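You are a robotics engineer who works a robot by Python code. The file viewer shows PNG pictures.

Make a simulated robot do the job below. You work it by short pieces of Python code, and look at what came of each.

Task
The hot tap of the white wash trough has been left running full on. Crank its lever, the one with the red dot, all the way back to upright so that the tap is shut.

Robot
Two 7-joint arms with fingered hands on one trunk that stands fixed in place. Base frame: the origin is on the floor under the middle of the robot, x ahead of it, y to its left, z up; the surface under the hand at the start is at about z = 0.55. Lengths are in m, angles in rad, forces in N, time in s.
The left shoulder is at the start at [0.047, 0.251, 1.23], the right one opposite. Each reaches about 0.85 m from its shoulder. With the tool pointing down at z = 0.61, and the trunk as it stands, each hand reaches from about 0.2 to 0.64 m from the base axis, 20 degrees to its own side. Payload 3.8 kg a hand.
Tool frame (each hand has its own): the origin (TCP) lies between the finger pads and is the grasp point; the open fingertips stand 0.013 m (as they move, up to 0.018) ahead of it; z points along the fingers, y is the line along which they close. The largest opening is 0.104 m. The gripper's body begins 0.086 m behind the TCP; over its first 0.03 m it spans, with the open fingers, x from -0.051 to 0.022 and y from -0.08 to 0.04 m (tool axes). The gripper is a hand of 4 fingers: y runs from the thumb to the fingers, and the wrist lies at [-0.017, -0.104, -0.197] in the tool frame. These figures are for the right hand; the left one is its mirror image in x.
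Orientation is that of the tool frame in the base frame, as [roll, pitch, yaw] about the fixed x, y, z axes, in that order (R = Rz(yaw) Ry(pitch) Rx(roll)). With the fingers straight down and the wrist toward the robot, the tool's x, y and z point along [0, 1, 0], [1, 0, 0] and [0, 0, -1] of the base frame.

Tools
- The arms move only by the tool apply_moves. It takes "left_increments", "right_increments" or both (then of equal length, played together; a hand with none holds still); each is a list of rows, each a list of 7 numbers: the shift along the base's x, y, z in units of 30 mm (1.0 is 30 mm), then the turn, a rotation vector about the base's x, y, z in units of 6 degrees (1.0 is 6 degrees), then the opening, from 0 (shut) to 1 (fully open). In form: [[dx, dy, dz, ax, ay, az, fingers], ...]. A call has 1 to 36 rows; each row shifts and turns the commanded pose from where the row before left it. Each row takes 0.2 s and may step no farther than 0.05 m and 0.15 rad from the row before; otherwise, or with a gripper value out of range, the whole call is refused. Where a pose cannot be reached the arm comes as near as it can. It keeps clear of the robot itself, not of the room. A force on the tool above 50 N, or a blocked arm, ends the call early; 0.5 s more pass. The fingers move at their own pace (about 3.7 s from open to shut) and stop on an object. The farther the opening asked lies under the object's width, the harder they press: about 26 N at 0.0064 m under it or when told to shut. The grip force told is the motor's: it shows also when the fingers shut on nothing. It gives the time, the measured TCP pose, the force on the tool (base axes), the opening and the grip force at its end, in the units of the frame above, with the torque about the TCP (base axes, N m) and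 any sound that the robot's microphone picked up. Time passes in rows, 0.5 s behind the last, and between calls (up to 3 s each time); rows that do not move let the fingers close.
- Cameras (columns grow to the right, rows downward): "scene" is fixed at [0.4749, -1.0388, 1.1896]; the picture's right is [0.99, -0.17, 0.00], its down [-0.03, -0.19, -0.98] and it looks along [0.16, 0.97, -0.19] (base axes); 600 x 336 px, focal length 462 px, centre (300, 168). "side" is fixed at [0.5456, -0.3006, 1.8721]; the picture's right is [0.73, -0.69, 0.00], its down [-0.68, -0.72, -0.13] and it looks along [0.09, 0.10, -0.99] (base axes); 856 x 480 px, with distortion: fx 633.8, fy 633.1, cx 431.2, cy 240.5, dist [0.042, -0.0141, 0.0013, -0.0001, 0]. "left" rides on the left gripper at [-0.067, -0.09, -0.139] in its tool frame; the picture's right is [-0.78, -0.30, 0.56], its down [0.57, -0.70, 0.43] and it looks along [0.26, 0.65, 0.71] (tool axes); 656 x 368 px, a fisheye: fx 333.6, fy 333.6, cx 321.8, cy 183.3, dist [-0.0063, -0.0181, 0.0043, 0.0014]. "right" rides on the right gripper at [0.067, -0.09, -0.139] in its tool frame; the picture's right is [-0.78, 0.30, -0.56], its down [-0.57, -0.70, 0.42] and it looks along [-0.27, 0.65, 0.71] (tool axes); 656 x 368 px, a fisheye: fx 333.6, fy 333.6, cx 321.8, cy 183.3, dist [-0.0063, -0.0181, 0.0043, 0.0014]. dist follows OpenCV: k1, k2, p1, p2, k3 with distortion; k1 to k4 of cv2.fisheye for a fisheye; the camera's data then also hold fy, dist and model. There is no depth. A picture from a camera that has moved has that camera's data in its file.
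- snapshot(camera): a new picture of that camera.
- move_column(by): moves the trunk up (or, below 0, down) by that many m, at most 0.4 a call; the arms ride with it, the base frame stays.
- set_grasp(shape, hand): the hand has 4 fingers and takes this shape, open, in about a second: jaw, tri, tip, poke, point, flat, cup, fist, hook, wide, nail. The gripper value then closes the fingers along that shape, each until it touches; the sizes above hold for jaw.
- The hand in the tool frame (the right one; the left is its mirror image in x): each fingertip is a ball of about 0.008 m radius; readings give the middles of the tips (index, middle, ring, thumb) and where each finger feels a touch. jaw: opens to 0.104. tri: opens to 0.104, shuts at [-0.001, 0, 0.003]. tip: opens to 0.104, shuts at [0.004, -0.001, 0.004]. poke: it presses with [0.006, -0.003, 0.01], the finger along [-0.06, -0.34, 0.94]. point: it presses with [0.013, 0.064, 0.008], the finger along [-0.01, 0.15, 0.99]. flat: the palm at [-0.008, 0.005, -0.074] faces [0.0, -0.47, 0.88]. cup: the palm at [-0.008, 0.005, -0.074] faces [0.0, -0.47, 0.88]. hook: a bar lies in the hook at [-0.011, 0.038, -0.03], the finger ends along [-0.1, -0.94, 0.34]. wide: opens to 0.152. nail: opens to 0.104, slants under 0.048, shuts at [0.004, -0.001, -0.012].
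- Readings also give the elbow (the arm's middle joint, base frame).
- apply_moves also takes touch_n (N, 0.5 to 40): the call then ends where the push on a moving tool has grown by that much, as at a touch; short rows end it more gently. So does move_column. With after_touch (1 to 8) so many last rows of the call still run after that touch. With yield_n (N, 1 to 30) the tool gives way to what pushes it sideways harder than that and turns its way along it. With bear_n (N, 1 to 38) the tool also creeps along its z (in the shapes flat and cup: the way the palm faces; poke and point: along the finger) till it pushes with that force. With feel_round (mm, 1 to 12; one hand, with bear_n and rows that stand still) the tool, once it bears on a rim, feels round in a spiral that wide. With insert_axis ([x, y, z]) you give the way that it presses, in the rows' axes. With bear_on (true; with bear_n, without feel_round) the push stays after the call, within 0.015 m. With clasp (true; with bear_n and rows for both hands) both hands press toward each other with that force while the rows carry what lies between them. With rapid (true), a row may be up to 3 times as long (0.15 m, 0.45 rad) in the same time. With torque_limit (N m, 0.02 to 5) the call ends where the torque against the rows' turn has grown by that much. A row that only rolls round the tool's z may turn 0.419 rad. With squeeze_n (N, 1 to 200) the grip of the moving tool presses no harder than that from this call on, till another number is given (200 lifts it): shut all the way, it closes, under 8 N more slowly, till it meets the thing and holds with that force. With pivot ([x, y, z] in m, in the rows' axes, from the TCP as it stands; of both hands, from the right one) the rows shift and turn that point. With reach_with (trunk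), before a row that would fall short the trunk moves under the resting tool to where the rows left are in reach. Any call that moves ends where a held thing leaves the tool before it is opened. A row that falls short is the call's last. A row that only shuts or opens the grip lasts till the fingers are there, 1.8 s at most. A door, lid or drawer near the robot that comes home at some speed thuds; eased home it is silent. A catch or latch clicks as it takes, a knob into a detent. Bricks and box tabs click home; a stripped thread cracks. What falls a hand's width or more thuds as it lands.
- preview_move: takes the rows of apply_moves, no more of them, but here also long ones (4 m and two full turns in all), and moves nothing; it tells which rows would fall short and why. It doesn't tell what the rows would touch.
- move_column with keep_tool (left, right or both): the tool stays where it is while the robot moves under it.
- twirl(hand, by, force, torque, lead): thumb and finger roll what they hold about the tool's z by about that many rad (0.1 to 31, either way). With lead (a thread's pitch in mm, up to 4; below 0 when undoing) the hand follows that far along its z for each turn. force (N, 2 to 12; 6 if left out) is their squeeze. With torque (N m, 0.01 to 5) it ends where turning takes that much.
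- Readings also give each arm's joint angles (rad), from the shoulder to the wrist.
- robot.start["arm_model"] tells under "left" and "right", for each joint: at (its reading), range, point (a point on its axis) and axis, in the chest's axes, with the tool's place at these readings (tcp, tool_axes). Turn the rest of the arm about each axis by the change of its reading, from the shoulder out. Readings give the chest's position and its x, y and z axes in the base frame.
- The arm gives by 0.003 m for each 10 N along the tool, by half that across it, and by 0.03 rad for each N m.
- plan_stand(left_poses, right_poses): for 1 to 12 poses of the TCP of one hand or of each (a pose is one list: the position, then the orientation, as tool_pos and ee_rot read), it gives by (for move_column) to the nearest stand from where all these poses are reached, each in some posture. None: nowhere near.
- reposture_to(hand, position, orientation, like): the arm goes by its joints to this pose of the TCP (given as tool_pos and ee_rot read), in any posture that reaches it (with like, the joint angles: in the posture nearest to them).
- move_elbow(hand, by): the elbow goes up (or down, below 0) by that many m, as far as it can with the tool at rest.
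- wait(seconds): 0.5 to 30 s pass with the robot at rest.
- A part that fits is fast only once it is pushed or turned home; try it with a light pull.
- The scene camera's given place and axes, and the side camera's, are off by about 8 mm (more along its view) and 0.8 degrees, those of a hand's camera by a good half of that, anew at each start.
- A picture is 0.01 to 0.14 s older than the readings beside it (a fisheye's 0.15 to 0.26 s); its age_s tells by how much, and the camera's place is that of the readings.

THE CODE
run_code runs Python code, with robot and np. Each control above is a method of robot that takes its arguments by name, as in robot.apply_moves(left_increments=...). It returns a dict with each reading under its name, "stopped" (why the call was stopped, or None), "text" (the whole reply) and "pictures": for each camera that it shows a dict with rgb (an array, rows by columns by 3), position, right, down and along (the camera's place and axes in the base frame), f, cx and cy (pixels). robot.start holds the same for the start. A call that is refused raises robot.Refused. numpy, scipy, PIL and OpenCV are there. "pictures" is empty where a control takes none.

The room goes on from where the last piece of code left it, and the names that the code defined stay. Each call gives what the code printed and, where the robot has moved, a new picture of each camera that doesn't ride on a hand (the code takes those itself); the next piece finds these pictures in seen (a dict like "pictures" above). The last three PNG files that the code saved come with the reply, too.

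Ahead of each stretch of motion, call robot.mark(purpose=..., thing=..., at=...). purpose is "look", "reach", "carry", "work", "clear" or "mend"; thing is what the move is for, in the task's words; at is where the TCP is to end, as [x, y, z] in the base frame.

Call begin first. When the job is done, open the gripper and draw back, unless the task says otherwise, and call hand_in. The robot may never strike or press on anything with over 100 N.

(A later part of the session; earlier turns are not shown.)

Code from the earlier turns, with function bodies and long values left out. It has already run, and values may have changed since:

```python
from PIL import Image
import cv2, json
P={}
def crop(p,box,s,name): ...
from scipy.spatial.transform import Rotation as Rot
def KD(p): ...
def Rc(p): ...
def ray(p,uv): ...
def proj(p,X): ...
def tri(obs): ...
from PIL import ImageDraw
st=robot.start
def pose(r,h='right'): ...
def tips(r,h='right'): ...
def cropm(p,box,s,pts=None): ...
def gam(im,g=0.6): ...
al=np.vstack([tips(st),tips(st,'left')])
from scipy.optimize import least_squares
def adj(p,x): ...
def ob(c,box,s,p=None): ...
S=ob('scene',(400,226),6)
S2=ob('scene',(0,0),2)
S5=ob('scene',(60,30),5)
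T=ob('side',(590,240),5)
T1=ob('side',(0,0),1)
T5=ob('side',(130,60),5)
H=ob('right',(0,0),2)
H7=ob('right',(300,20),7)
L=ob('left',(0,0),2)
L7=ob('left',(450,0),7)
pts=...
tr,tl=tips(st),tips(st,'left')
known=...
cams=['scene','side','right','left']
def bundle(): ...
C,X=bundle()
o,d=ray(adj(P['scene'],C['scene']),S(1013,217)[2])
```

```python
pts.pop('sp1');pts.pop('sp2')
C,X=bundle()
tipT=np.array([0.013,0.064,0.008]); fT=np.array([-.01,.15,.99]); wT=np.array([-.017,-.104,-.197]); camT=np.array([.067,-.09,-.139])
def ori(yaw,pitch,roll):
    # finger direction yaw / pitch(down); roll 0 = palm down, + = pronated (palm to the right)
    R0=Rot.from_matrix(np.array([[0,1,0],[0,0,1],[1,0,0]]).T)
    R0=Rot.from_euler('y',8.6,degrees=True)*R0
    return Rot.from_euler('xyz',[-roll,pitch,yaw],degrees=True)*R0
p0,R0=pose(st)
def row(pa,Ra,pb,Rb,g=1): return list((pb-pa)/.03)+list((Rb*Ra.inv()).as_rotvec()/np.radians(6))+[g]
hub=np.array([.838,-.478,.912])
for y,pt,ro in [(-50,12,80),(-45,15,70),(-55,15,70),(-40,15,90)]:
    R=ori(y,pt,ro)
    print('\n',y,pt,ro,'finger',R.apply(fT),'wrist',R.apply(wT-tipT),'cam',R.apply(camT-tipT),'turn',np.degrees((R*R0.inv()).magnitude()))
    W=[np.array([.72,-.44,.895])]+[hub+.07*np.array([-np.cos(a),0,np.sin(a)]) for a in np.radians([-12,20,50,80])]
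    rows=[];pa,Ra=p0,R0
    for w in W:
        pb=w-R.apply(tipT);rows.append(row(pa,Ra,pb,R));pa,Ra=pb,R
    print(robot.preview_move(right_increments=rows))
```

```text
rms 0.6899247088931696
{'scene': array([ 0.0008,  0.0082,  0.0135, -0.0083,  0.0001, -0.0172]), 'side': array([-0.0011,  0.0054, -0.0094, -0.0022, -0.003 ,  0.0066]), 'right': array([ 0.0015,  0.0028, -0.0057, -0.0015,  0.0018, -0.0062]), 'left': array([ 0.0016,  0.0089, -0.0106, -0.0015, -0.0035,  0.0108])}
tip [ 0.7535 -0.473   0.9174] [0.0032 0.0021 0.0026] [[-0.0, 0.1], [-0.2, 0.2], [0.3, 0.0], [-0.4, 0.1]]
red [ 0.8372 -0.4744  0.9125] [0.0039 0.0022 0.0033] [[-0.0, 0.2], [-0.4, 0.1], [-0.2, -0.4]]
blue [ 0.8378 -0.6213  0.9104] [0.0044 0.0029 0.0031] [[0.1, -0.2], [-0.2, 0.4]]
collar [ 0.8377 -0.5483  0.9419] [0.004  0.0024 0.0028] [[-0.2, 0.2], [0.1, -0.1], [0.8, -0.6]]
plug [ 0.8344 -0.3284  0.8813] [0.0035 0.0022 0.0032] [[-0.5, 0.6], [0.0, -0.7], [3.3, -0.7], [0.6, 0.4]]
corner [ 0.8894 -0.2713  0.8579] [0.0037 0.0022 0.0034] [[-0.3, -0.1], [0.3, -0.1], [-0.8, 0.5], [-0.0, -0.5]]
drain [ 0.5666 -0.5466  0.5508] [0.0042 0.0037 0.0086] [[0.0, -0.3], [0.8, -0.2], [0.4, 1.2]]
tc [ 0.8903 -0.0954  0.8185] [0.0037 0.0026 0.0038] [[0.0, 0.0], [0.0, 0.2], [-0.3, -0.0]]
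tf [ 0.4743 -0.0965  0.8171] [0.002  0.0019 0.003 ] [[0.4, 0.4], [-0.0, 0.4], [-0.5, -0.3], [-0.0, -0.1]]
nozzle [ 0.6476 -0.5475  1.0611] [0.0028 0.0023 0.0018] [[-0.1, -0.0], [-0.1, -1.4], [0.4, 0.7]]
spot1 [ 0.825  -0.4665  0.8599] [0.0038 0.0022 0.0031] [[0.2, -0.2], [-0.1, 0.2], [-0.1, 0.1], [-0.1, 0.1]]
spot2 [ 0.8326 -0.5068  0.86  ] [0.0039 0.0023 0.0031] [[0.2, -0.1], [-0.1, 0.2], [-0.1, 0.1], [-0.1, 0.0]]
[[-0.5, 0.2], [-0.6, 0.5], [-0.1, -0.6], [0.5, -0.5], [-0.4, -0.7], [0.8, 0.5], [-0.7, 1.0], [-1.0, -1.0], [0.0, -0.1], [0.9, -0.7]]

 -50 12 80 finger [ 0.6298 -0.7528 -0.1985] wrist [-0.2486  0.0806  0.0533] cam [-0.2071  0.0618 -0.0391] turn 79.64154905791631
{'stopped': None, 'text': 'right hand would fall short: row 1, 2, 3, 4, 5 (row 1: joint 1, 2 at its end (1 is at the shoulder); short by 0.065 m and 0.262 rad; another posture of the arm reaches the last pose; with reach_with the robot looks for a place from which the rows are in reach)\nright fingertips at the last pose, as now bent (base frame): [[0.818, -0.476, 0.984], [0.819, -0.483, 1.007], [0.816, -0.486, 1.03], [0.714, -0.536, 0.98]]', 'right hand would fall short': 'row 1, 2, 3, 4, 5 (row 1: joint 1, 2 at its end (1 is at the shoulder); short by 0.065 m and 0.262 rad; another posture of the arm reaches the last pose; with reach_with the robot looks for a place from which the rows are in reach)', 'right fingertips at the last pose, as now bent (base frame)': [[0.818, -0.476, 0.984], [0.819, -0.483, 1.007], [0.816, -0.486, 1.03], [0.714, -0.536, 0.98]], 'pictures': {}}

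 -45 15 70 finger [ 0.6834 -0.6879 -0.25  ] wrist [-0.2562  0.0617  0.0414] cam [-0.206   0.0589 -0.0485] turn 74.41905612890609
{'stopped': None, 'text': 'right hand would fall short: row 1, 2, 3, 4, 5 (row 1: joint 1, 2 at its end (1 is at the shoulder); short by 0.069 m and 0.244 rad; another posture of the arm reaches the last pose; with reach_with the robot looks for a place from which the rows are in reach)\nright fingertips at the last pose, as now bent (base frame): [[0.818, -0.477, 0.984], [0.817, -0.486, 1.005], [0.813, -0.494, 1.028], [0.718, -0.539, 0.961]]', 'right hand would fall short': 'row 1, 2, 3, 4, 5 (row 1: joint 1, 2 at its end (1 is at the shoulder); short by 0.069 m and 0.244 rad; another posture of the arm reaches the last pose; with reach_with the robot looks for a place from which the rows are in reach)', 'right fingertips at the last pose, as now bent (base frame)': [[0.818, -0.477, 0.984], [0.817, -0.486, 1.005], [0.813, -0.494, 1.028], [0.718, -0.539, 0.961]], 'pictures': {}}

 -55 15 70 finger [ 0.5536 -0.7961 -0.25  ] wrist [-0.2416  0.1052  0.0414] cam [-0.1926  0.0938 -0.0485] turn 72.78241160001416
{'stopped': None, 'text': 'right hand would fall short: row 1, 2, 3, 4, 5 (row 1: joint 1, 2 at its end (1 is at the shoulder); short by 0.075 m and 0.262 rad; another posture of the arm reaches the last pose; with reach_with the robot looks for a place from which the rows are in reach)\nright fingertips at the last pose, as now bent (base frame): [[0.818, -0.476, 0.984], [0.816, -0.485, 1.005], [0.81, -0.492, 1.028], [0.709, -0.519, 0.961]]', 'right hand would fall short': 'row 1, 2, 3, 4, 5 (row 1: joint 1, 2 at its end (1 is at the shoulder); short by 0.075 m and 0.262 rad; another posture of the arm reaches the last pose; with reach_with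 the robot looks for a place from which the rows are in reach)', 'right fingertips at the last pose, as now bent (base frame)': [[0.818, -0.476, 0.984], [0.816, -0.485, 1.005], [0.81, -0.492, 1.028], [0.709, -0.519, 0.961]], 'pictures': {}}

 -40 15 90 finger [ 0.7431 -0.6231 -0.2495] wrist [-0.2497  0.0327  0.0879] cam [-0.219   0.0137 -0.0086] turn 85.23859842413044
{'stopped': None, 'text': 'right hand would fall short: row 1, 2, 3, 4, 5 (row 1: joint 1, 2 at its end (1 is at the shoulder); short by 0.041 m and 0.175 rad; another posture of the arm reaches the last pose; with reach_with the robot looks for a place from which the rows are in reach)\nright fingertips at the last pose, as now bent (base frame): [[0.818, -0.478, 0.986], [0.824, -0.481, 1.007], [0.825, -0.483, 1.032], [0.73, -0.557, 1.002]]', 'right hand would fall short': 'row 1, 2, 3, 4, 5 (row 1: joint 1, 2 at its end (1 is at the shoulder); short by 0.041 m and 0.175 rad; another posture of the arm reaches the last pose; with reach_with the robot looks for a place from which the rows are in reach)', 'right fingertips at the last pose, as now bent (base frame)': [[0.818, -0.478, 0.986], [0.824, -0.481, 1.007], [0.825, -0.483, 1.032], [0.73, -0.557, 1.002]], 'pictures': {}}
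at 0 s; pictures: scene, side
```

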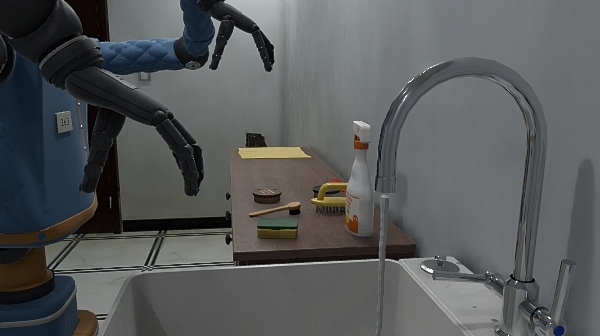

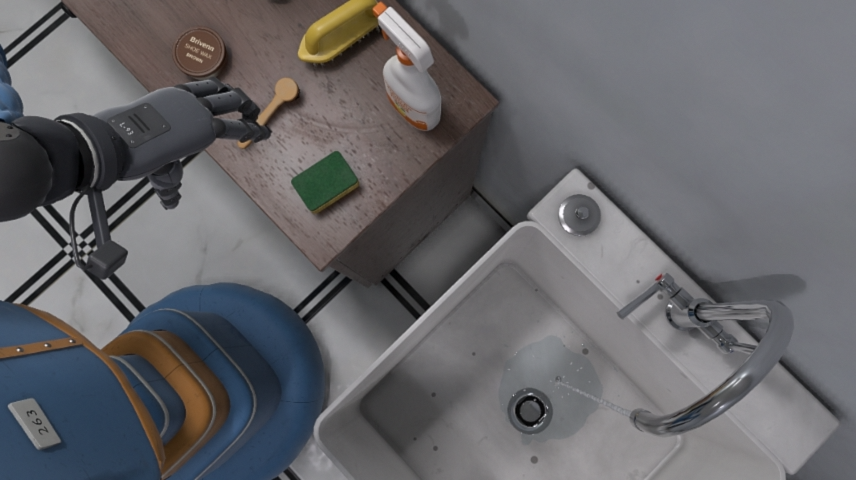

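```python
M=st['arm_model']['right'];q0=np.array(M['at']);rng=np.array(M['range'])
cp=np.array(st['chest position']);cA=np.array(st['chest axes']).T
Pn=np.array(M['point']);Ax=np.array(M['axis']);Ax/=np.linalg.norm(Ax,axis=1)[:,None]
def fk(q):
    R=np.eye(3);t=np.zeros(3);J=[]
    for i in range(7):
        J.append(cp+cA@(R@Pn[i]+t))
        Ri=Rot.from_rotvec(Ax[i]*(q[i]-q0[i])).as_matrix()
        t=t+R@(Pn[i]-Ri@Pn[i]);R=R@Ri
    return cp+cA@(R@np.array(M['tcp'])+t),Rot.from_matrix(cA@R@np.array(M['tool_axes']).T),np.array(J)
print(fk(q0)[0],fk(q0)[1].as_euler('xyz'),fk(q0)[2])
def ik(p,R,qs,w=1e-3):
    def f(q):
        a,b,_=fk(q);return np.r_[a-p,.3*(b*R.inv()).as_rotvec(),w*(q-qs)]
    s=least_squares(f,np.clip(qs,rng[:,0]+.03,rng[:,1]-.03),bounds=(rng[:,0]+.02,rng[:,1]-.02))
    return s.x,np.linalg.norm(s.fun[:6])
rs=np.random.RandomState(0)
for y,pt,ro in [(-50,12,80),(-50,15,90),(-35,35,0)]:
  R=ori(y,pt,ro);print('\n',y,pt,ro)
  for w in [np.array([.68,-.42,.95]),np.array([.768,-.48,.897]),np.array([.826,-.48,.982])]:
    print(w)
    for qs in ([1.2,.5,0,1.,0,0,0],[1.2,.5,-1,1.,0,0,0],[1.2,.5,-1,1.,1.5,0,0],[1.2,.5,-1,1.,.7,0,1.5]):
        q,e=ik(w-R.apply(tipT),R,np.array(qs,float));print('  ',np.round(q,2),round(e,4),fk(q)[2][3])
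```

```text
[ 0.3609 -0.4982  1.0712] [3.1401 0.0001 1.5711] [[ 0.0478 -0.1816  1.2312]
 [ 0.0478 -0.2506  1.2312]
 [ 0.0476 -0.3037  1.3121]
 [ 0.0684 -0.4448  1.4895]
 [ 0.1368 -0.4831  1.4278]
 [ 0.2562 -0.515   1.2675]
 [ 0.2894 -0.515   1.2237]]

 -50 12 80
[ 0.68 -0.42  0.95]
   [ 0.29  0.44 -0.15  1.69 -0.57 -0.68 -0.33] 0.0 [ 0.1399 -0.3826  0.9503]
   [ 0.6   0.89 -0.85  1.69 -0.55 -0.98  0.31] 0.0 [ 0.1751 -0.487   1.0502]
   [ 0.73  0.95 -1.05  1.69 -0.52 -1.04  0.42] 0.0 [ 0.1875 -0.4975  1.0752]
   [ 1.03  1.   -1.46  1.69 -0.45 -1.12  0.61] 0.0 [ 0.2116 -0.5064  1.1191]
[ 0.768 -0.48   0.897]
   [ 0.6   0.25  0.1   1.03 -0.82 -0.2  -0.33] 0.0 [ 0.229  -0.3324  0.9756]
   [ 0.78  0.67 -0.86  1.03 -0.8  -0.59  0.55] 0.0 [ 0.2359 -0.4321  1.0401]
   [ 0.94  0.74 -1.22  1.03 -0.69 -0.69  0.74] 0.0 [ 0.2501 -0.4468  1.0717]
   [ 1.1   0.76 -1.57  1.03 -0.58 -0.77  0.9 ] 0.0 [ 0.266  -0.4511  1.1006]
[ 0.826 -0.48   0.982]
   [ 0.85  0.39 -0.23  0.9  -0.61 -0.36 -0.27] 0.0 [ 0.28   -0.3665  1.0376]
   [ 1.    0.6  -0.85  0.9  -0.55 -0.51  0.27] 0.0 [ 0.2819 -0.4152  1.0798]
   [ 1.09  0.65 -1.09  0.9  -0.5  -0.56  0.42] 0.0 [ 0.2863 -0.4255  1.0993]
   [ 1.3   0.69 -1.6   0.9  -0.38 -0.64  0.72] 0.0 [ 0.2993 -0.4332  1.1402]

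 -50 15 90
[ 0.68 -0.42  0.95]
   [ 0.4   0.66 -0.36  1.73 -0.32 -0.87 -0.39] 0.0 [ 0.1592 -0.4391  0.9927]
   [ 0.77  0.97 -1.    1.73 -0.28 -1.    0.12] 0.0 [ 0.1898 -0.5024  1.0854]
   [ 0.83  0.99 -1.09  1.73 -0.27 -1.02  0.17] 0.0 [ 0.1945 -0.506   1.0967]
   [ 1.15  1.04 -1.53  1.73 -0.23 -1.06  0.38] 0.0 [ 0.2157 -0.513   1.143 ]
[ 0.768 -0.48   0.897]
   [ 0.66  0.51 -0.35  1.09 -0.42 -0.46 -0.36] 0.0 [ 0.2295 -0.4     1.0087]
   [ 0.85  0.72 -0.91  1.09 -0.43 -0.58  0.15] 0.0 [ 0.2409 -0.4457  1.0596]
   [ 0.89  0.74 -1.01  1.09 -0.42 -0.6   0.22] 0.0 [ 0.2442 -0.4504  1.0688]
   [ 1.19  0.8  -1.61  1.09 -0.34 -0.69  0.59] 0.0 [ 0.2683 -0.4614  1.1227]
[ 0.826 -0.48   0.982]
   [ 0.95  0.51 -0.5   0.92 -0.2  -0.5  -0.52] 0.0 [ 0.2866 -0.3959  1.0678]
   [ 1.13  0.66 -1.04  0.92 -0.15 -0.54 -0.07] 0.0 [ 0.2902 -0.4281  1.1105]
   [ 1.17  0.68 -1.14  0.92 -0.13 -0.55  0.  ] 0.0 [ 0.2919 -0.4316  1.1193]
   [ 1.43  0.7  -1.74  0.92 -0.06 -0.57  0.41] 0.0 [ 0.3053 -0.4368  1.1691]

 -35 35 0
[ 0.68 -0.42  0.95]
   [ 0.46 -0.38  0.6   1.58 -0.72 -0.24  0.2 ] 0.0 [ 0.186  -0.1461  0.9577]
   [ 0.31  0.2  -0.08  1.58 -0.94 -0.77  1.11] 0.0 [ 0.1504 -0.3108  0.9301]
   [ 0.76  0.79 -1.12  1.58  2.61  1.3  -1.38] 0.0 [ 0.2129 -0.4615  1.0493]
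   [ 0.79  0.8  -1.17  1.58 -0.51 -1.32  1.79] 0.0 [ 0.217 -0.464  1.056]
[ 0.768 -0.48   0.897]
   [ 0.67  0.3  -0.26  0.86 -1.2  -0.6   1.68] 0.0 [ 0.2449 -0.3386  0.9898]
   [ 0.76  0.47 -0.74  0.86 -0.89 -0.78  1.85] 0.0 [ 0.2539 -0.3785  1.0167]
   [ 0.81  0.5  -0.88  0.86  2.33  0.82 -1.24] 0.0 [ 0.2584 -0.3864  1.0261]
   [ 0.98  0.58 -1.35  0.86 -0.55 -0.93  2.08] 0.0 [ 0.277  -0.4024  1.0601]
[ 0.826 -0.48   0.982]
   [ 0.89  0.25 -0.18  0.74 -1.1  -0.55  1.44] 0.0 [ 0.2969 -0.3245  1.038 ]
   [ 0.97  0.41 -0.7   0.74 -0.77 -0.71  1.64] 0.0 [ 0.2994 -0.3619  1.0604]
   [ 1.03  0.46 -0.91  0.73  2.49  0.75 -1.42] 0.0 [ 0.3027 -0.372   1.0727]
   [ 1.16  0.52 -1.34  0.73 -0.41 -0.83  1.9 ] 0.0 [ 0.3123 -0.3846  1.1012]
at 0 s; pictures: none, as the robot has not moved
```

```python
spout=[[.648,-.548,z] for z in np.arange(.55,1.12,.01)]+[[.743-.095*np.cos(a),-.548,1.12+.095*np.sin(a)] for a in np.linspace(0,np.pi,30)]+[[.838,-.548,z] for z in np.arange(.86,1.12,.01)]
spout=np.array(spout)
box=np.array([[x,y,z] for x in(-.051,.028) for y in(-.052,.042) for z in(-.129,-.01)]+[tipT,camT,wT])
Rw=ori(-50,13,80)
for w,qs in [([.62,-.40,.98],[.6,1.,-.9,1.9,-.5,-1.,.3]),([.66,-.41,.95],[.6,.9,-.85,1.7,-.5,-1.,.3]),([.69,-.42,.93],[.6,.8,-.85,1.5,-.5,-1.,.3])]:
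    q,e=ik(np.array(w)-Rw.apply(tipT),Rw,np.array(qs));print(w,q,e)
    for s in np.linspace(0,1,11):
        p,R,J=fk(q0+(q-q0)*s);B=p+R.apply(box)
        print('  ',round(s,1),'tcp',np.round(p,3),'tip',np.round(B[-3],3),'elb',np.round(J[3],2),'clr',round(np.linalg.norm(B[:,None]-spout,axis=2).min(),3),'minz',round(B[:,2].min(),3))
```

```text
[0.62, -0.4, 0.98] [ 0.5496  1.0352 -0.881   2.004  -0.4733 -1.18    0.2984] 1.1656658829017043e-06
   0.0 tcp [ 0.361 -0.498  1.071] tip [ 0.425 -0.485  1.063] elb [ 0.07 -0.44  1.49] clr 0.232 minz 1.063
   0.1 tcp [ 0.366 -0.519  1.043] tip [ 0.429 -0.501  1.036] elb [ 0.06 -0.48  1.46] clr 0.225 minz 1.036
   0.2 tcp [ 0.376 -0.534  1.016] tip [ 0.438 -0.511  1.009] elb [ 0.05 -0.51  1.42] clr 0.214 minz 1.009
   0.3 tcp [ 0.393 -0.542  0.992] tip [ 0.453 -0.515  0.984] elb [ 0.05 -0.54  1.38] clr 0.198 minz 0.984
   0.4 tcp [ 0.415 -0.544  0.972] tip [ 0.473 -0.514  0.964] elb [ 0.05 -0.56  1.33] clr 0.179 minz 0.963
   0.5 tcp [ 0.44  -0.539  0.956] tip [ 0.497 -0.507  0.948] elb [ 0.06 -0.57  1.29] clr 0.157 minz 0.943
   0.6 tcp [ 0.467 -0.528  0.948] tip [ 0.523 -0.494  0.94 ] elb [ 0.07 -0.57  1.24] clr 0.134 minz 0.93
   0.7 tcp [ 0.495 -0.51   0.947] tip [ 0.551 -0.476  0.938] elb [ 0.08 -0.57  1.19] clr 0.115 minz 0.925
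   0.8 tcp [ 0.521 -0.487  0.953] tip [ 0.578 -0.454  0.945] elb [ 0.1  -0.56  1.15] clr 0.109 minz 0.928
   0.9 tcp [ 0.544 -0.459  0.966] tip [ 0.601 -0.428  0.959] elb [ 0.12 -0.54  1.11] clr 0.121 minz 0.938
   1.0 tcp [ 0.561 -0.428  0.986] tip [ 0.62 -0.4   0.98] elb [ 0.15 -0.52  1.08] clr 0.145 minz 0.944
[0.66, -0.41, 0.95] [ 0.5651  0.9212 -0.8535  1.7869 -0.5279 -1.0422  0.3067] 5.917606739418419e-07
   0.0 tcp [ 0.361 -0.498  1.071] tip [ 0.425 -0.485  1.063] elb [ 0.07 -0.44  1.49] clr 0.232 minz 1.063
   0.1 tcp [ 0.371 -0.523  1.046] tip [ 0.434 -0.504  1.039] elb [ 0.06 -0.48  1.45] clr 0.218 minz 1.039
   0.2 tcp [ 0.387 -0.541  1.019] tip [ 0.448 -0.518  1.014] elb [ 0.05 -0.52  1.41] clr 0.202 minz 1.014
   0.3 tcp [ 0.408 -0.554  0.994] tip [ 0.468 -0.527  0.989] elb [ 0.05 -0.54  1.37] clr 0.182 minz 0.988
   0.4 tcp [ 0.433 -0.56   0.972] tip [ 0.491 -0.529  0.967] elb [ 0.05 -0.56  1.32] clr 0.158 minz 0.96
   0.5 tcp [ 0.461 -0.558  0.953] tip [ 0.518 -0.525  0.948] elb [ 0.06 -0.57  1.27] clr 0.131 minz 0.937
   0.6 tcp [ 0.492 -0.548  0.94 ] tip [ 0.548 -0.515  0.934] elb [ 0.07 -0.57  1.22] clr 0.105 minz 0.92
   0.7 tcp [ 0.523 -0.531  0.933] tip [ 0.579 -0.497  0.927] elb [ 0.09 -0.57  1.17] clr 0.085 minz 0.909
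   0.8 tcp [ 0.552 -0.506  0.933] tip [ 0.609 -0.474  0.927] elb [ 0.11 -0.55  1.13] clr 0.073 minz 0.907
   0.9 tcp [ 0.579 -0.475  0.941] tip [ 0.637 -0.444  0.935] elb [ 0.14 -0.53  1.09] clr 0.089 minz 0.912
   1.0 tcp [ 0.601 -0.438  0.956] tip [ 0.66 -0.41  0.95] elb [ 0.17 -0.49  1.05] clr 0.125 minz 0.914
[0.69, -0.42, 0.93] [ 0.6005  0.8428 -0.8469  1.6117 -0.5716 -0.9359  0.3312] 8.13596420598387e-07
   0.0 tcp [ 0.361 -0.498  1.071] tip [ 0.425 -0.485  1.063] elb [ 0.07 -0.44  1.49] clr 0.232 minz 1.063
   0.1 tcp [ 0.376 -0.526  1.048] tip [ 0.438 -0.508  1.042] elb [ 0.06 -0.49  1.45] clr 0.213 minz 1.042
   0.2 tcp [ 0.395 -0.549  1.023] tip [ 0.456 -0.526  1.019] elb [ 0.05 -0.52  1.41] clr 0.193 minz 1.019
   0.3 tcp [ 0.419 -0.566  0.998] tip [ 0.479 -0.539  0.995] elb [ 0.05 -0.55  1.36] clr 0.17 minz 0.99
   0.4 tcp [ 0.446 -0.575  0.975] tip [ 0.505 -0.545  0.972] elb [ 0.05 -0.56  1.31] clr 0.143 minz 0.961
   0.5 tcp [ 0.477 -0.576  0.953] tip [ 0.534 -0.545  0.951] elb [ 0.06 -0.57  1.26] clr 0.114 minz 0.936
   0.6 tcp [ 0.509 -0.568  0.937] tip [ 0.566 -0.536  0.933] elb [ 0.08 -0.57  1.2 ] clr 0.083 minz 0.915
   0.7 tcp [ 0.542 -0.551  0.925] tip [ 0.599 -0.519  0.921] elb [ 0.1  -0.56  1.16] clr 0.057 minz 0.9
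   0.8 tcp [ 0.575 -0.525  0.921] tip [ 0.632 -0.494  0.916] elb [ 0.12 -0.54  1.11] clr 0.044 minz 0.893
   0.9 tcp [ 0.605 -0.491  0.924] tip [ 0.663 -0.46   0.919] elb [ 0.15 -0.51  1.07] clr 0.067 minz 0.894
   1.0 tcp [ 0.631 -0.448  0.936] tip [ 0.69 -0.42  0.93] elb [ 0.18 -0.48  1.04] clr 0.096 minz 0.894
at 0 s; pictures: none, as the robot has not moved
```

```python
w=np.array([.65,-.41,.96]);p=w-Rw.apply(tipT)
q,e=ik(p,Rw,np.array([.6,.95,-.9,1.8,-.5,-1.05,.3]))
robot.mark(purpose='reach',thing='hot tap lever with the red dot',at=p.tolist())
r=robot.set_grasp(shape='point',hand='right')
r=robot.reposture_to(hand='right',position=p.tolist(),orientation=Rw.as_euler('xyz').tolist(),like=q.tolist())
print(r['text']);print(tips(r))
h1=robot.snapshot(camera='right')['pictures']['right']
cropm(adj(h1,C['right']),(0,0,656,368),2,np.vstack([tips(r),X['tip'],X['red'],X['blue'],X['plug']])).save('a.png')
```

```text
t: 6.4
left_tool_pos: [0.4989, -0.0108, 1.2161]
left_ee_rot: [-3.14, -0.002, 1.57]
left_contact_force: [-1.0, -0.2, -0.3]
left_torque: [-0.03, -0.03, 0.03]
left_finger_gap: 0.1039
left_grasp_force: 0.0
left_shape: jaw
left_fingertips: [[-0.0119, 0.0592, 0.0032], [0.0113, 0.0604, 0.0042], [0.0342, 0.0603, -0.0005], [0.0002, -0.0601, 0.0009]]
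left_joint angles: [1.686, 0.11, -1.023, 1.676, 0.951, -2.018, 1.248]
left_elbow: [0.3723, 0.2611, 1.2579]
right_tool_pos: [0.5911, -0.438, 0.9658]
right_ee_rot: [2.653, 1.279, 1.61]
right_contact_force: [-1.2, 0.3, 0.5]
right_torque: [0.03, 0.02, 0.01]
right_finger_gap: 0.0
right_grasp_force: 0.1
right_shape: point
right_fingertips: [[0.0123, 0.0624, -0.0001], [-0.0112, -0.0069, -0.0567], [-0.0303, -0.0097, -0.0614], [0.0192, 0.0303, -0.0265]]
right_joint angles: [0.546, 0.962, -0.836, 1.868, -0.499, -1.082, 0.29]
right_elbow: [0.1586, -0.5041, 1.0576]
trunk travel left (down, up): [-0.382, 0.374]
chest position: [0.0311, -0.0011, 1.2311]
chest axes: [[0.9971, 0.0001, -0.0762], [0.0, 1.0, 0.0011], [0.0762, -0.0011, 0.9971]]
[[ 0.6449 -0.4042  0.9625]
 [ 0.5568 -0.3977  0.99  ]
 [ 0.5522 -0.4006  1.0091]
 [ 0.6038 -0.3959  0.9582]]
at 6 s; pictures: scene, side, a.png
```

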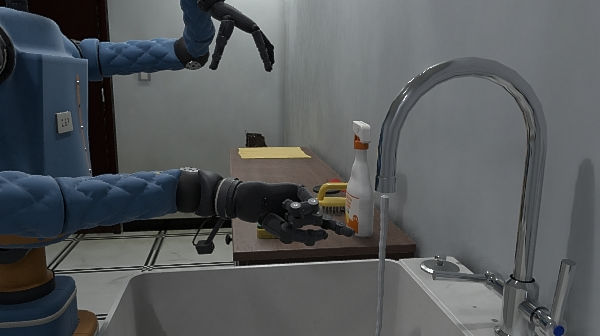

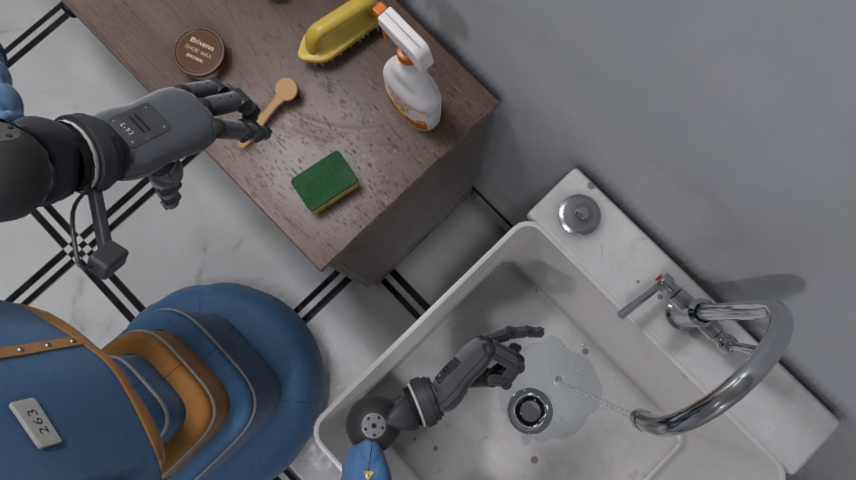

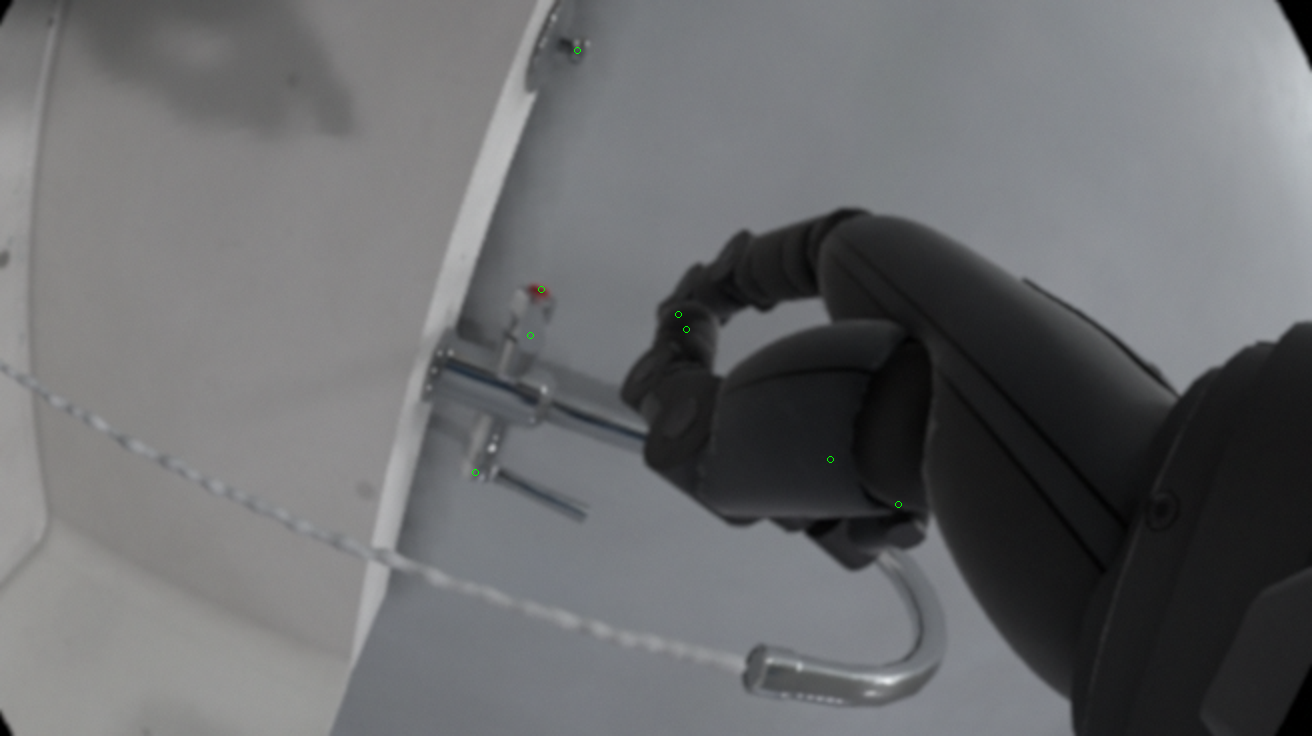

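```python
sc=lambda p:adj(p,C['scene']); sd=lambda p:adj(p,C['side']); rh=lambda p:adj(p,C['right'])
mk=np.vstack([tips(r),X['tip'],X['red']])
gam(cropm(sc(seen['scene']),(170,150,490,300),4,mk)).save('a.png')
cropm(sd(seen['side']),(440,260,700,420),5,mk).save('b.png')
cropm(rh(h1),(190,120,350,280),6,np.vstack([mk,X['collar'],X['blue'],[.838,-.623,.995]])).save('c.png')
s1=dict(seen);r1=r
```

```text
at 6 s; pictures: a.png, b.png, c.png
```

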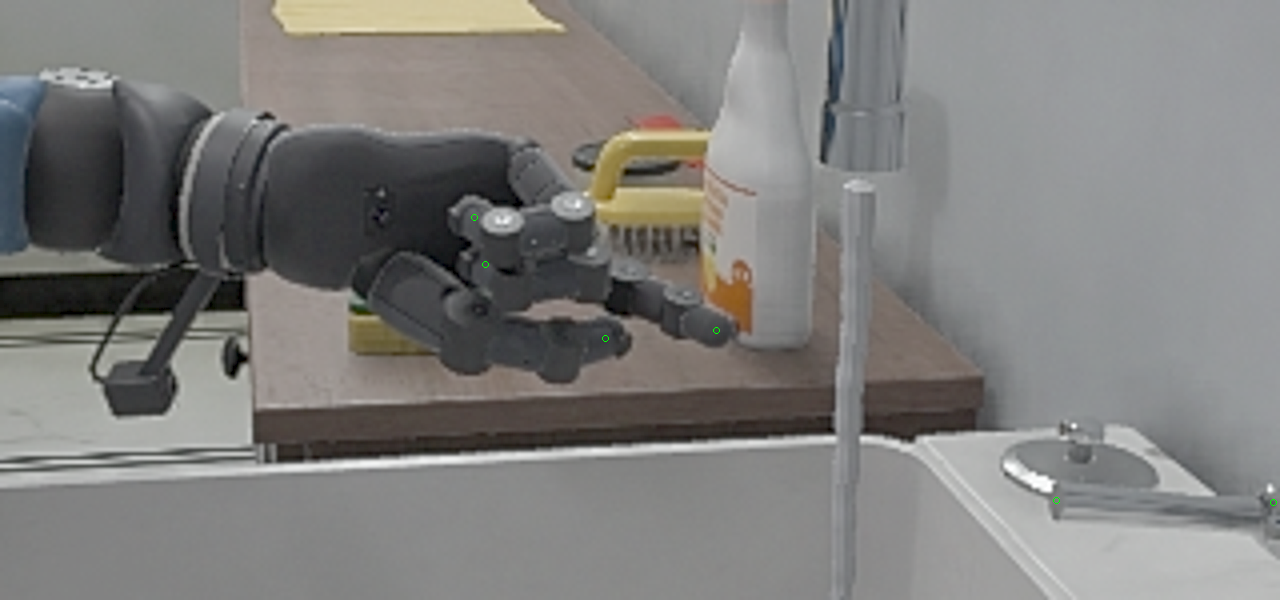

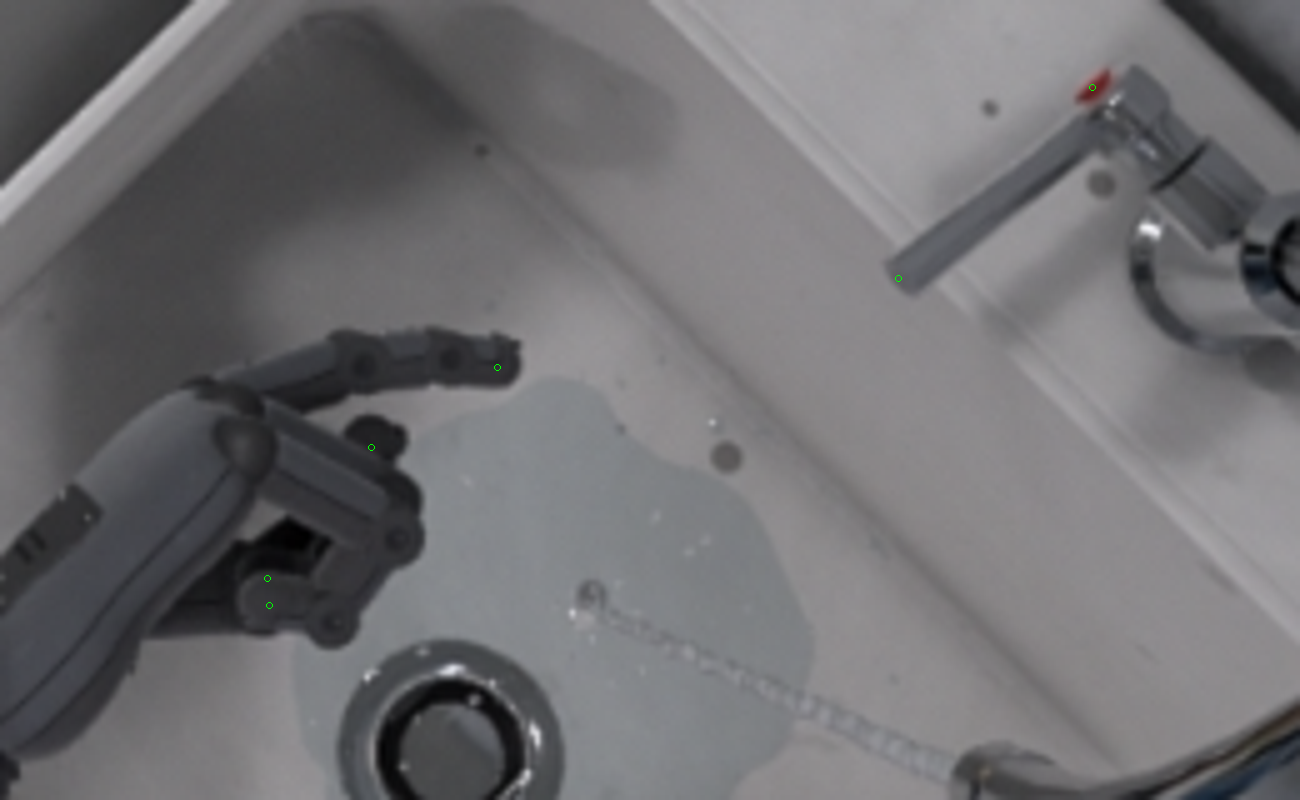

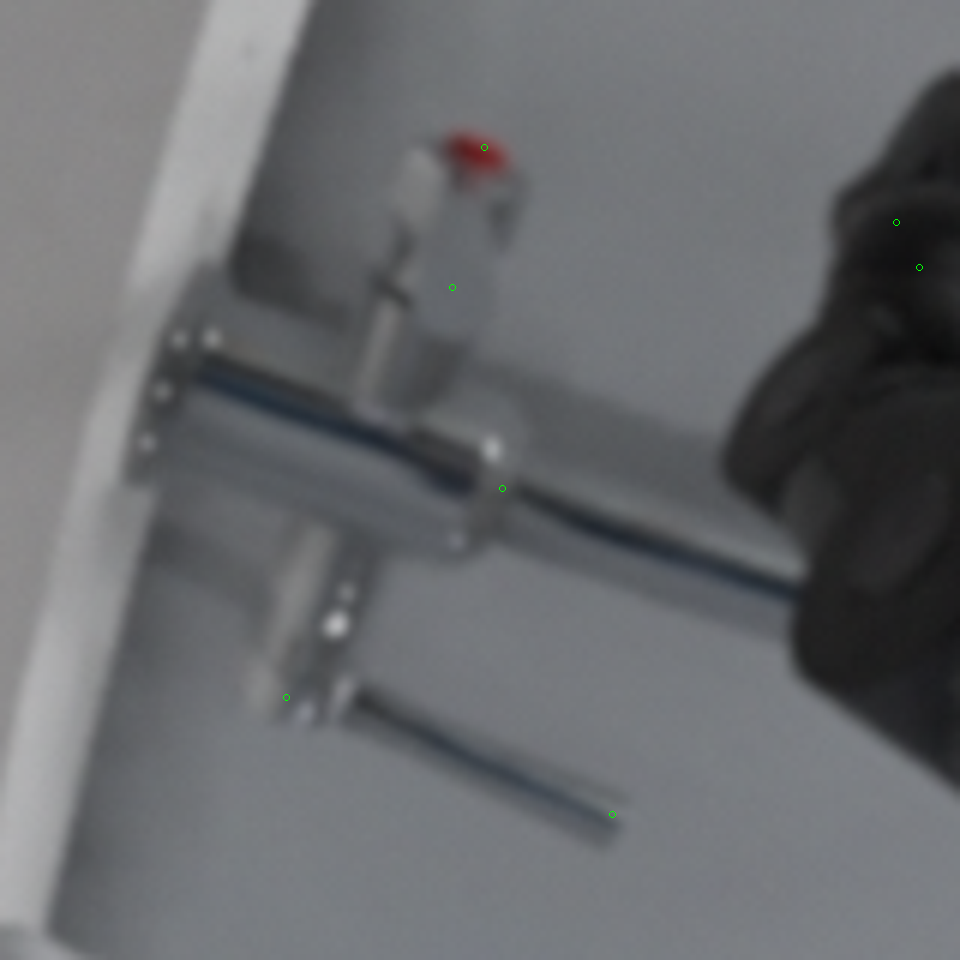

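```python
bT=np.array(r1['right_fingertips'][0])
cmd=p.copy()   # commanded TCP
def rows_to(balls,start):
    out=[];a=start
    for b in balls:
        n=np.array(b)-Rw.apply(bT);out.append(list((n-a)/.03)+[0,0,0,1]);a=n
    return out,a
b0=cmd+Rw.apply(bT);b1=np.array([.715,-.452,.892]);b2=np.array([.769,-.478,.893])
ss=np.linspace(0,1,11)[1:];ss=ss*ss*(3-2*ss)
rows,end=rows_to([(1-s)**2*b0+2*s*(1-s)*b1+s*s*b2 for s in ss],cmd)
hub=np.array([.8375,-.478,.9115])
def arc(deg,rr=.068,d=.0145):
    a=np.radians(deg);return hub+rr*np.array([-np.cos(a),0,np.sin(a)])-d*np.array([np.sin(a),0,np.cos(a)])
rows2,_=rows_to([arc(a) for a in range(5,100,10)],end)
pv=robot.preview_move(right_increments=rows+rows2);print(pv['text'])
if 'would fall short' not in pv['text']:
    robot.mark(purpose='reach',thing='hot tap lever with the red dot',at=end.tolist())
    r=robot.apply_moves(right_increments=rows);cmd=end
    def rep(r):
        print('stopped',r['stopped']);print('\n'.join(l for l in r['text'].split('\n') if not l.startswith(('left','chest','trunk'))));print('ball',tips(r)[0])
    rep(r)
    def look(r):
        ims={c:robot.snapshot(camera=c)['pictures'][c] for c in('scene','side','right')}
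        mk=np.vstack([tips(r)[0],X['red']])
        gam(cropm(sc(ims['scene']),(360,196,600,336),5,mk),.8).save('a.png')
        cropm(sd(ims['side']),(550,240,770,400),5,mk).save('b.png')
        gam(cropm(rh(ims['right']),(0,0,656,368),2,mk),.8).save('c.png')
        return ims
    ims=look(r)
```

```text
every row is in reach
right fingertips at the last pose, as now bent (base frame): [[0.829, -0.478, 0.98], [0.741, -0.472, 1.007], [0.736, -0.475, 1.027], [0.788, -0.47, 0.976]]
stopped None
t: 8.8
right_tool_pos: [0.7155, -0.5127, 0.8961]
right_ee_rot: [2.642, 1.278, 1.599]
right_contact_force: [-1.2, 0.1, -0.8]
right_torque: [0.01, -0.01, 0.02]
right_finger_gap: 0.0
right_grasp_force: 0.0
right_shape: point
right_fingertips: [[0.0123, 0.0624, -0.0001], [-0.0112, -0.0069, -0.0567], [-0.0303, -0.0097, -0.0614], [0.0192, 0.0303, -0.0265]]
right_joint angles: [0.78, 0.653, -0.822, 1.0, -0.794, -0.555, 0.539]
right_elbow: [0.2377, -0.4294, 1.0402]
right joints allow a turn about the tool's z of: [0.698, -1.571]
ball [ 0.7693 -0.4789  0.893 ]
at 9 s; pictures: scene, side, a.png, b.png, c.png
```

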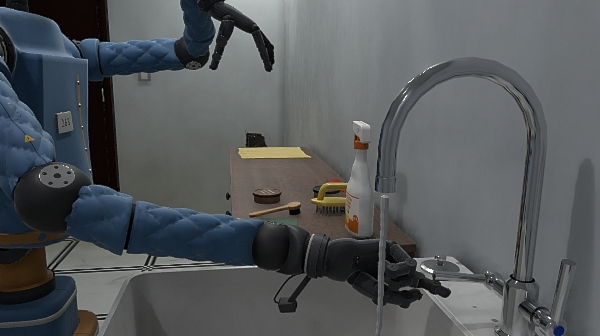

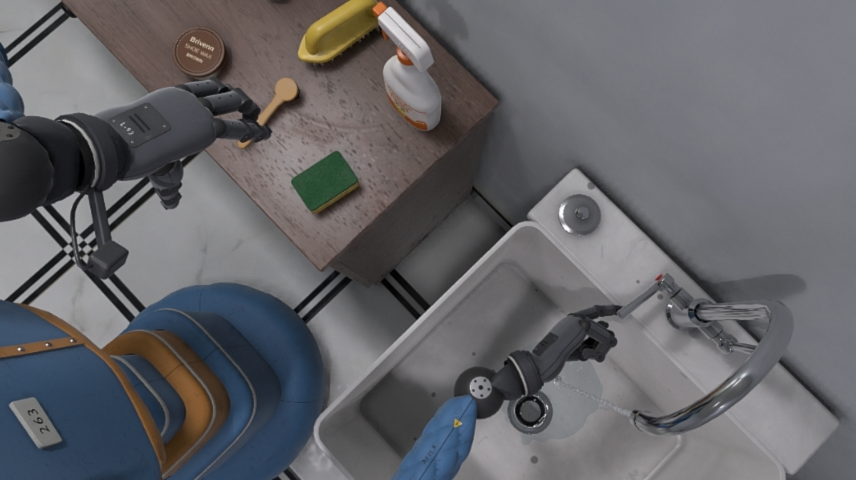

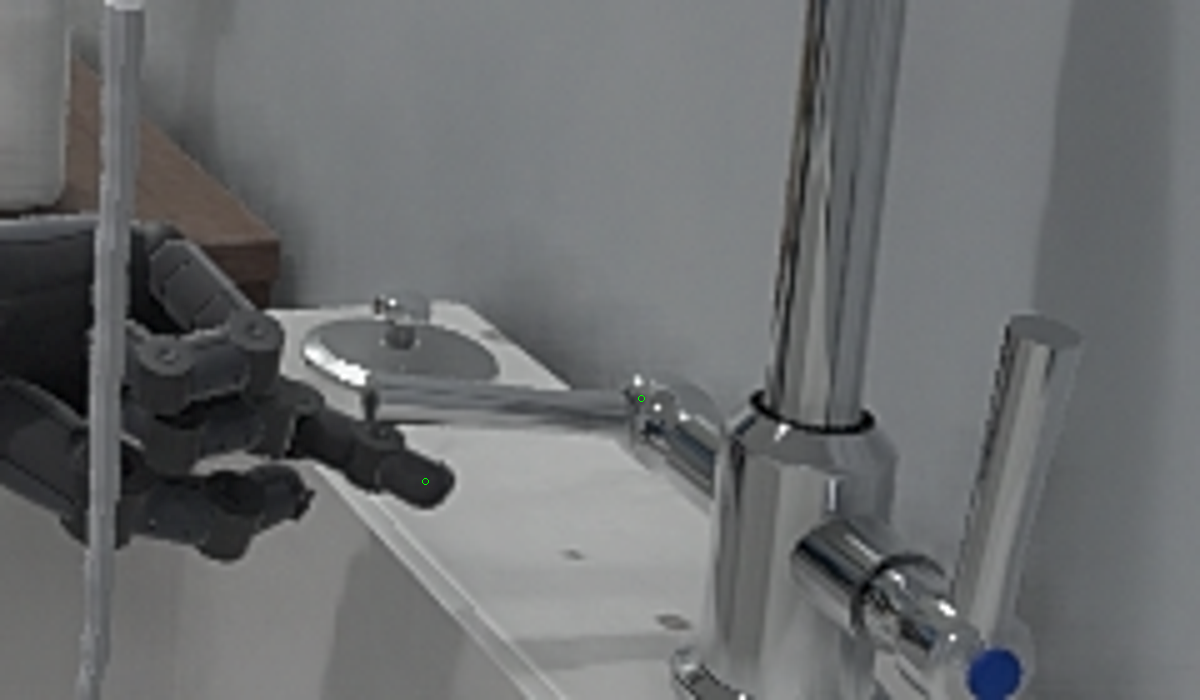

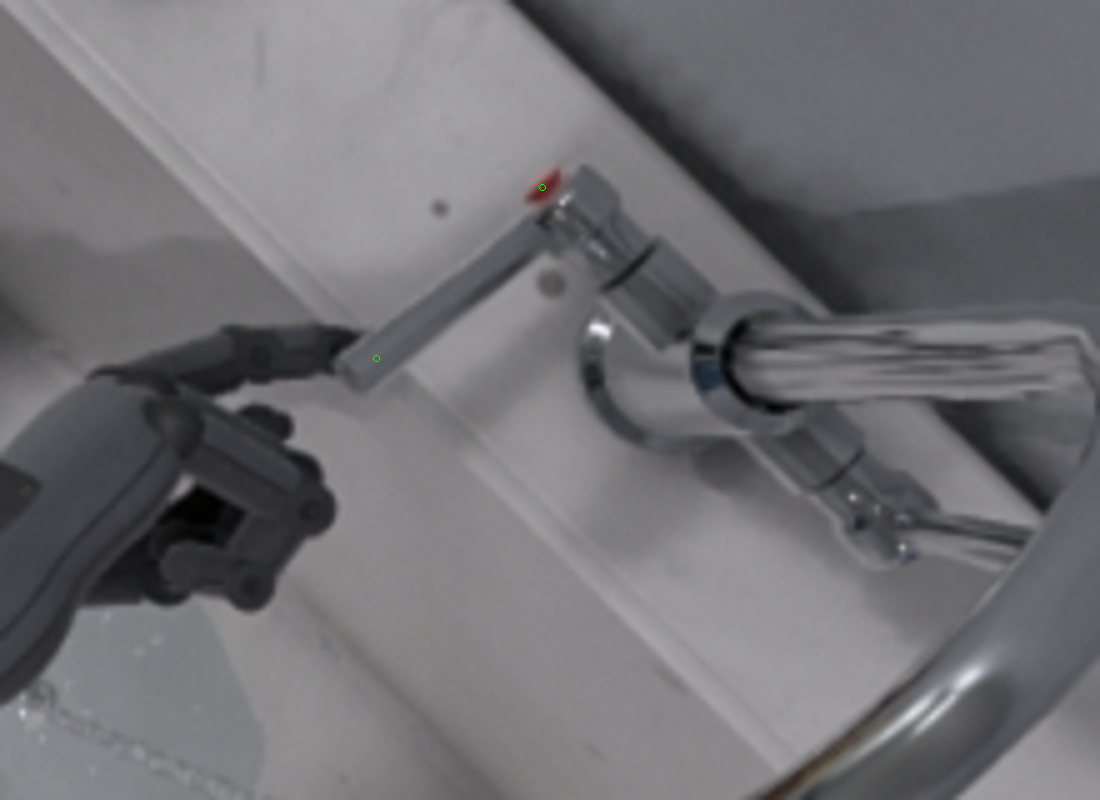

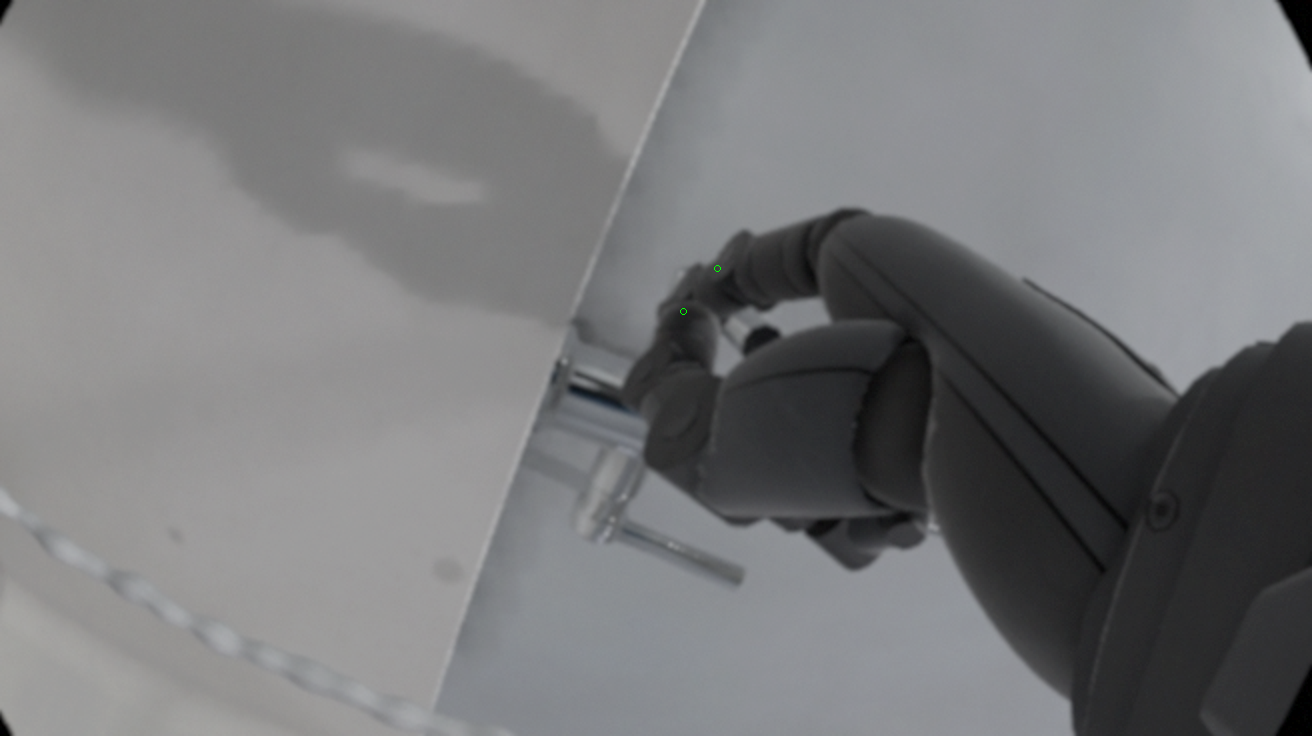

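```python
rows,end=rows_to([arc(a) for a in range(0,49,4)],cmd)
robot.mark(purpose='work',thing='hot tap lever with the red dot',at=end.tolist())
r=robot.apply_moves(right_increments=rows,touch_n=14)
rep(r);print('aim',end,arc(48))
cmd=end
ims=look(r)
```

```text
stopped None
t: 11.9
right_tool_pos: [0.7268, -0.5121, 0.9527]
right_ee_rot: [2.679, 1.286, 1.637]
right_contact_force: [-2.0, -1.7, -3.7]
right_torque: [-0.14, 0.28, -0.01]
right_finger_gap: 0.0961
right_grasp_force: 0.1
right_shape: point
right_fingertips: [[0.0121, 0.0603, 0.0009], [-0.0112, -0.0069, -0.0567], [-0.0303, -0.0097, -0.0614], [0.0192, 0.0303, -0.0265]]
right_touch: [[0.0087, 0.0682, 0.001], -, -, -]
right_joint angles: [0.867, 0.723, -0.873, 1.121, -0.534, -0.611, 0.319]
right_elbow: [0.2439, -0.4459, 1.0656]
right joints allow a turn about the tool's z of: [1.047, -1.571]
ball [ 0.7792 -0.4801  0.9484]
aim [ 0.7275 -0.5118  0.9558] [ 0.7812 -0.478   0.9523]
at 12 s; pictures: scene, side, a.png, b.png, c.png
```

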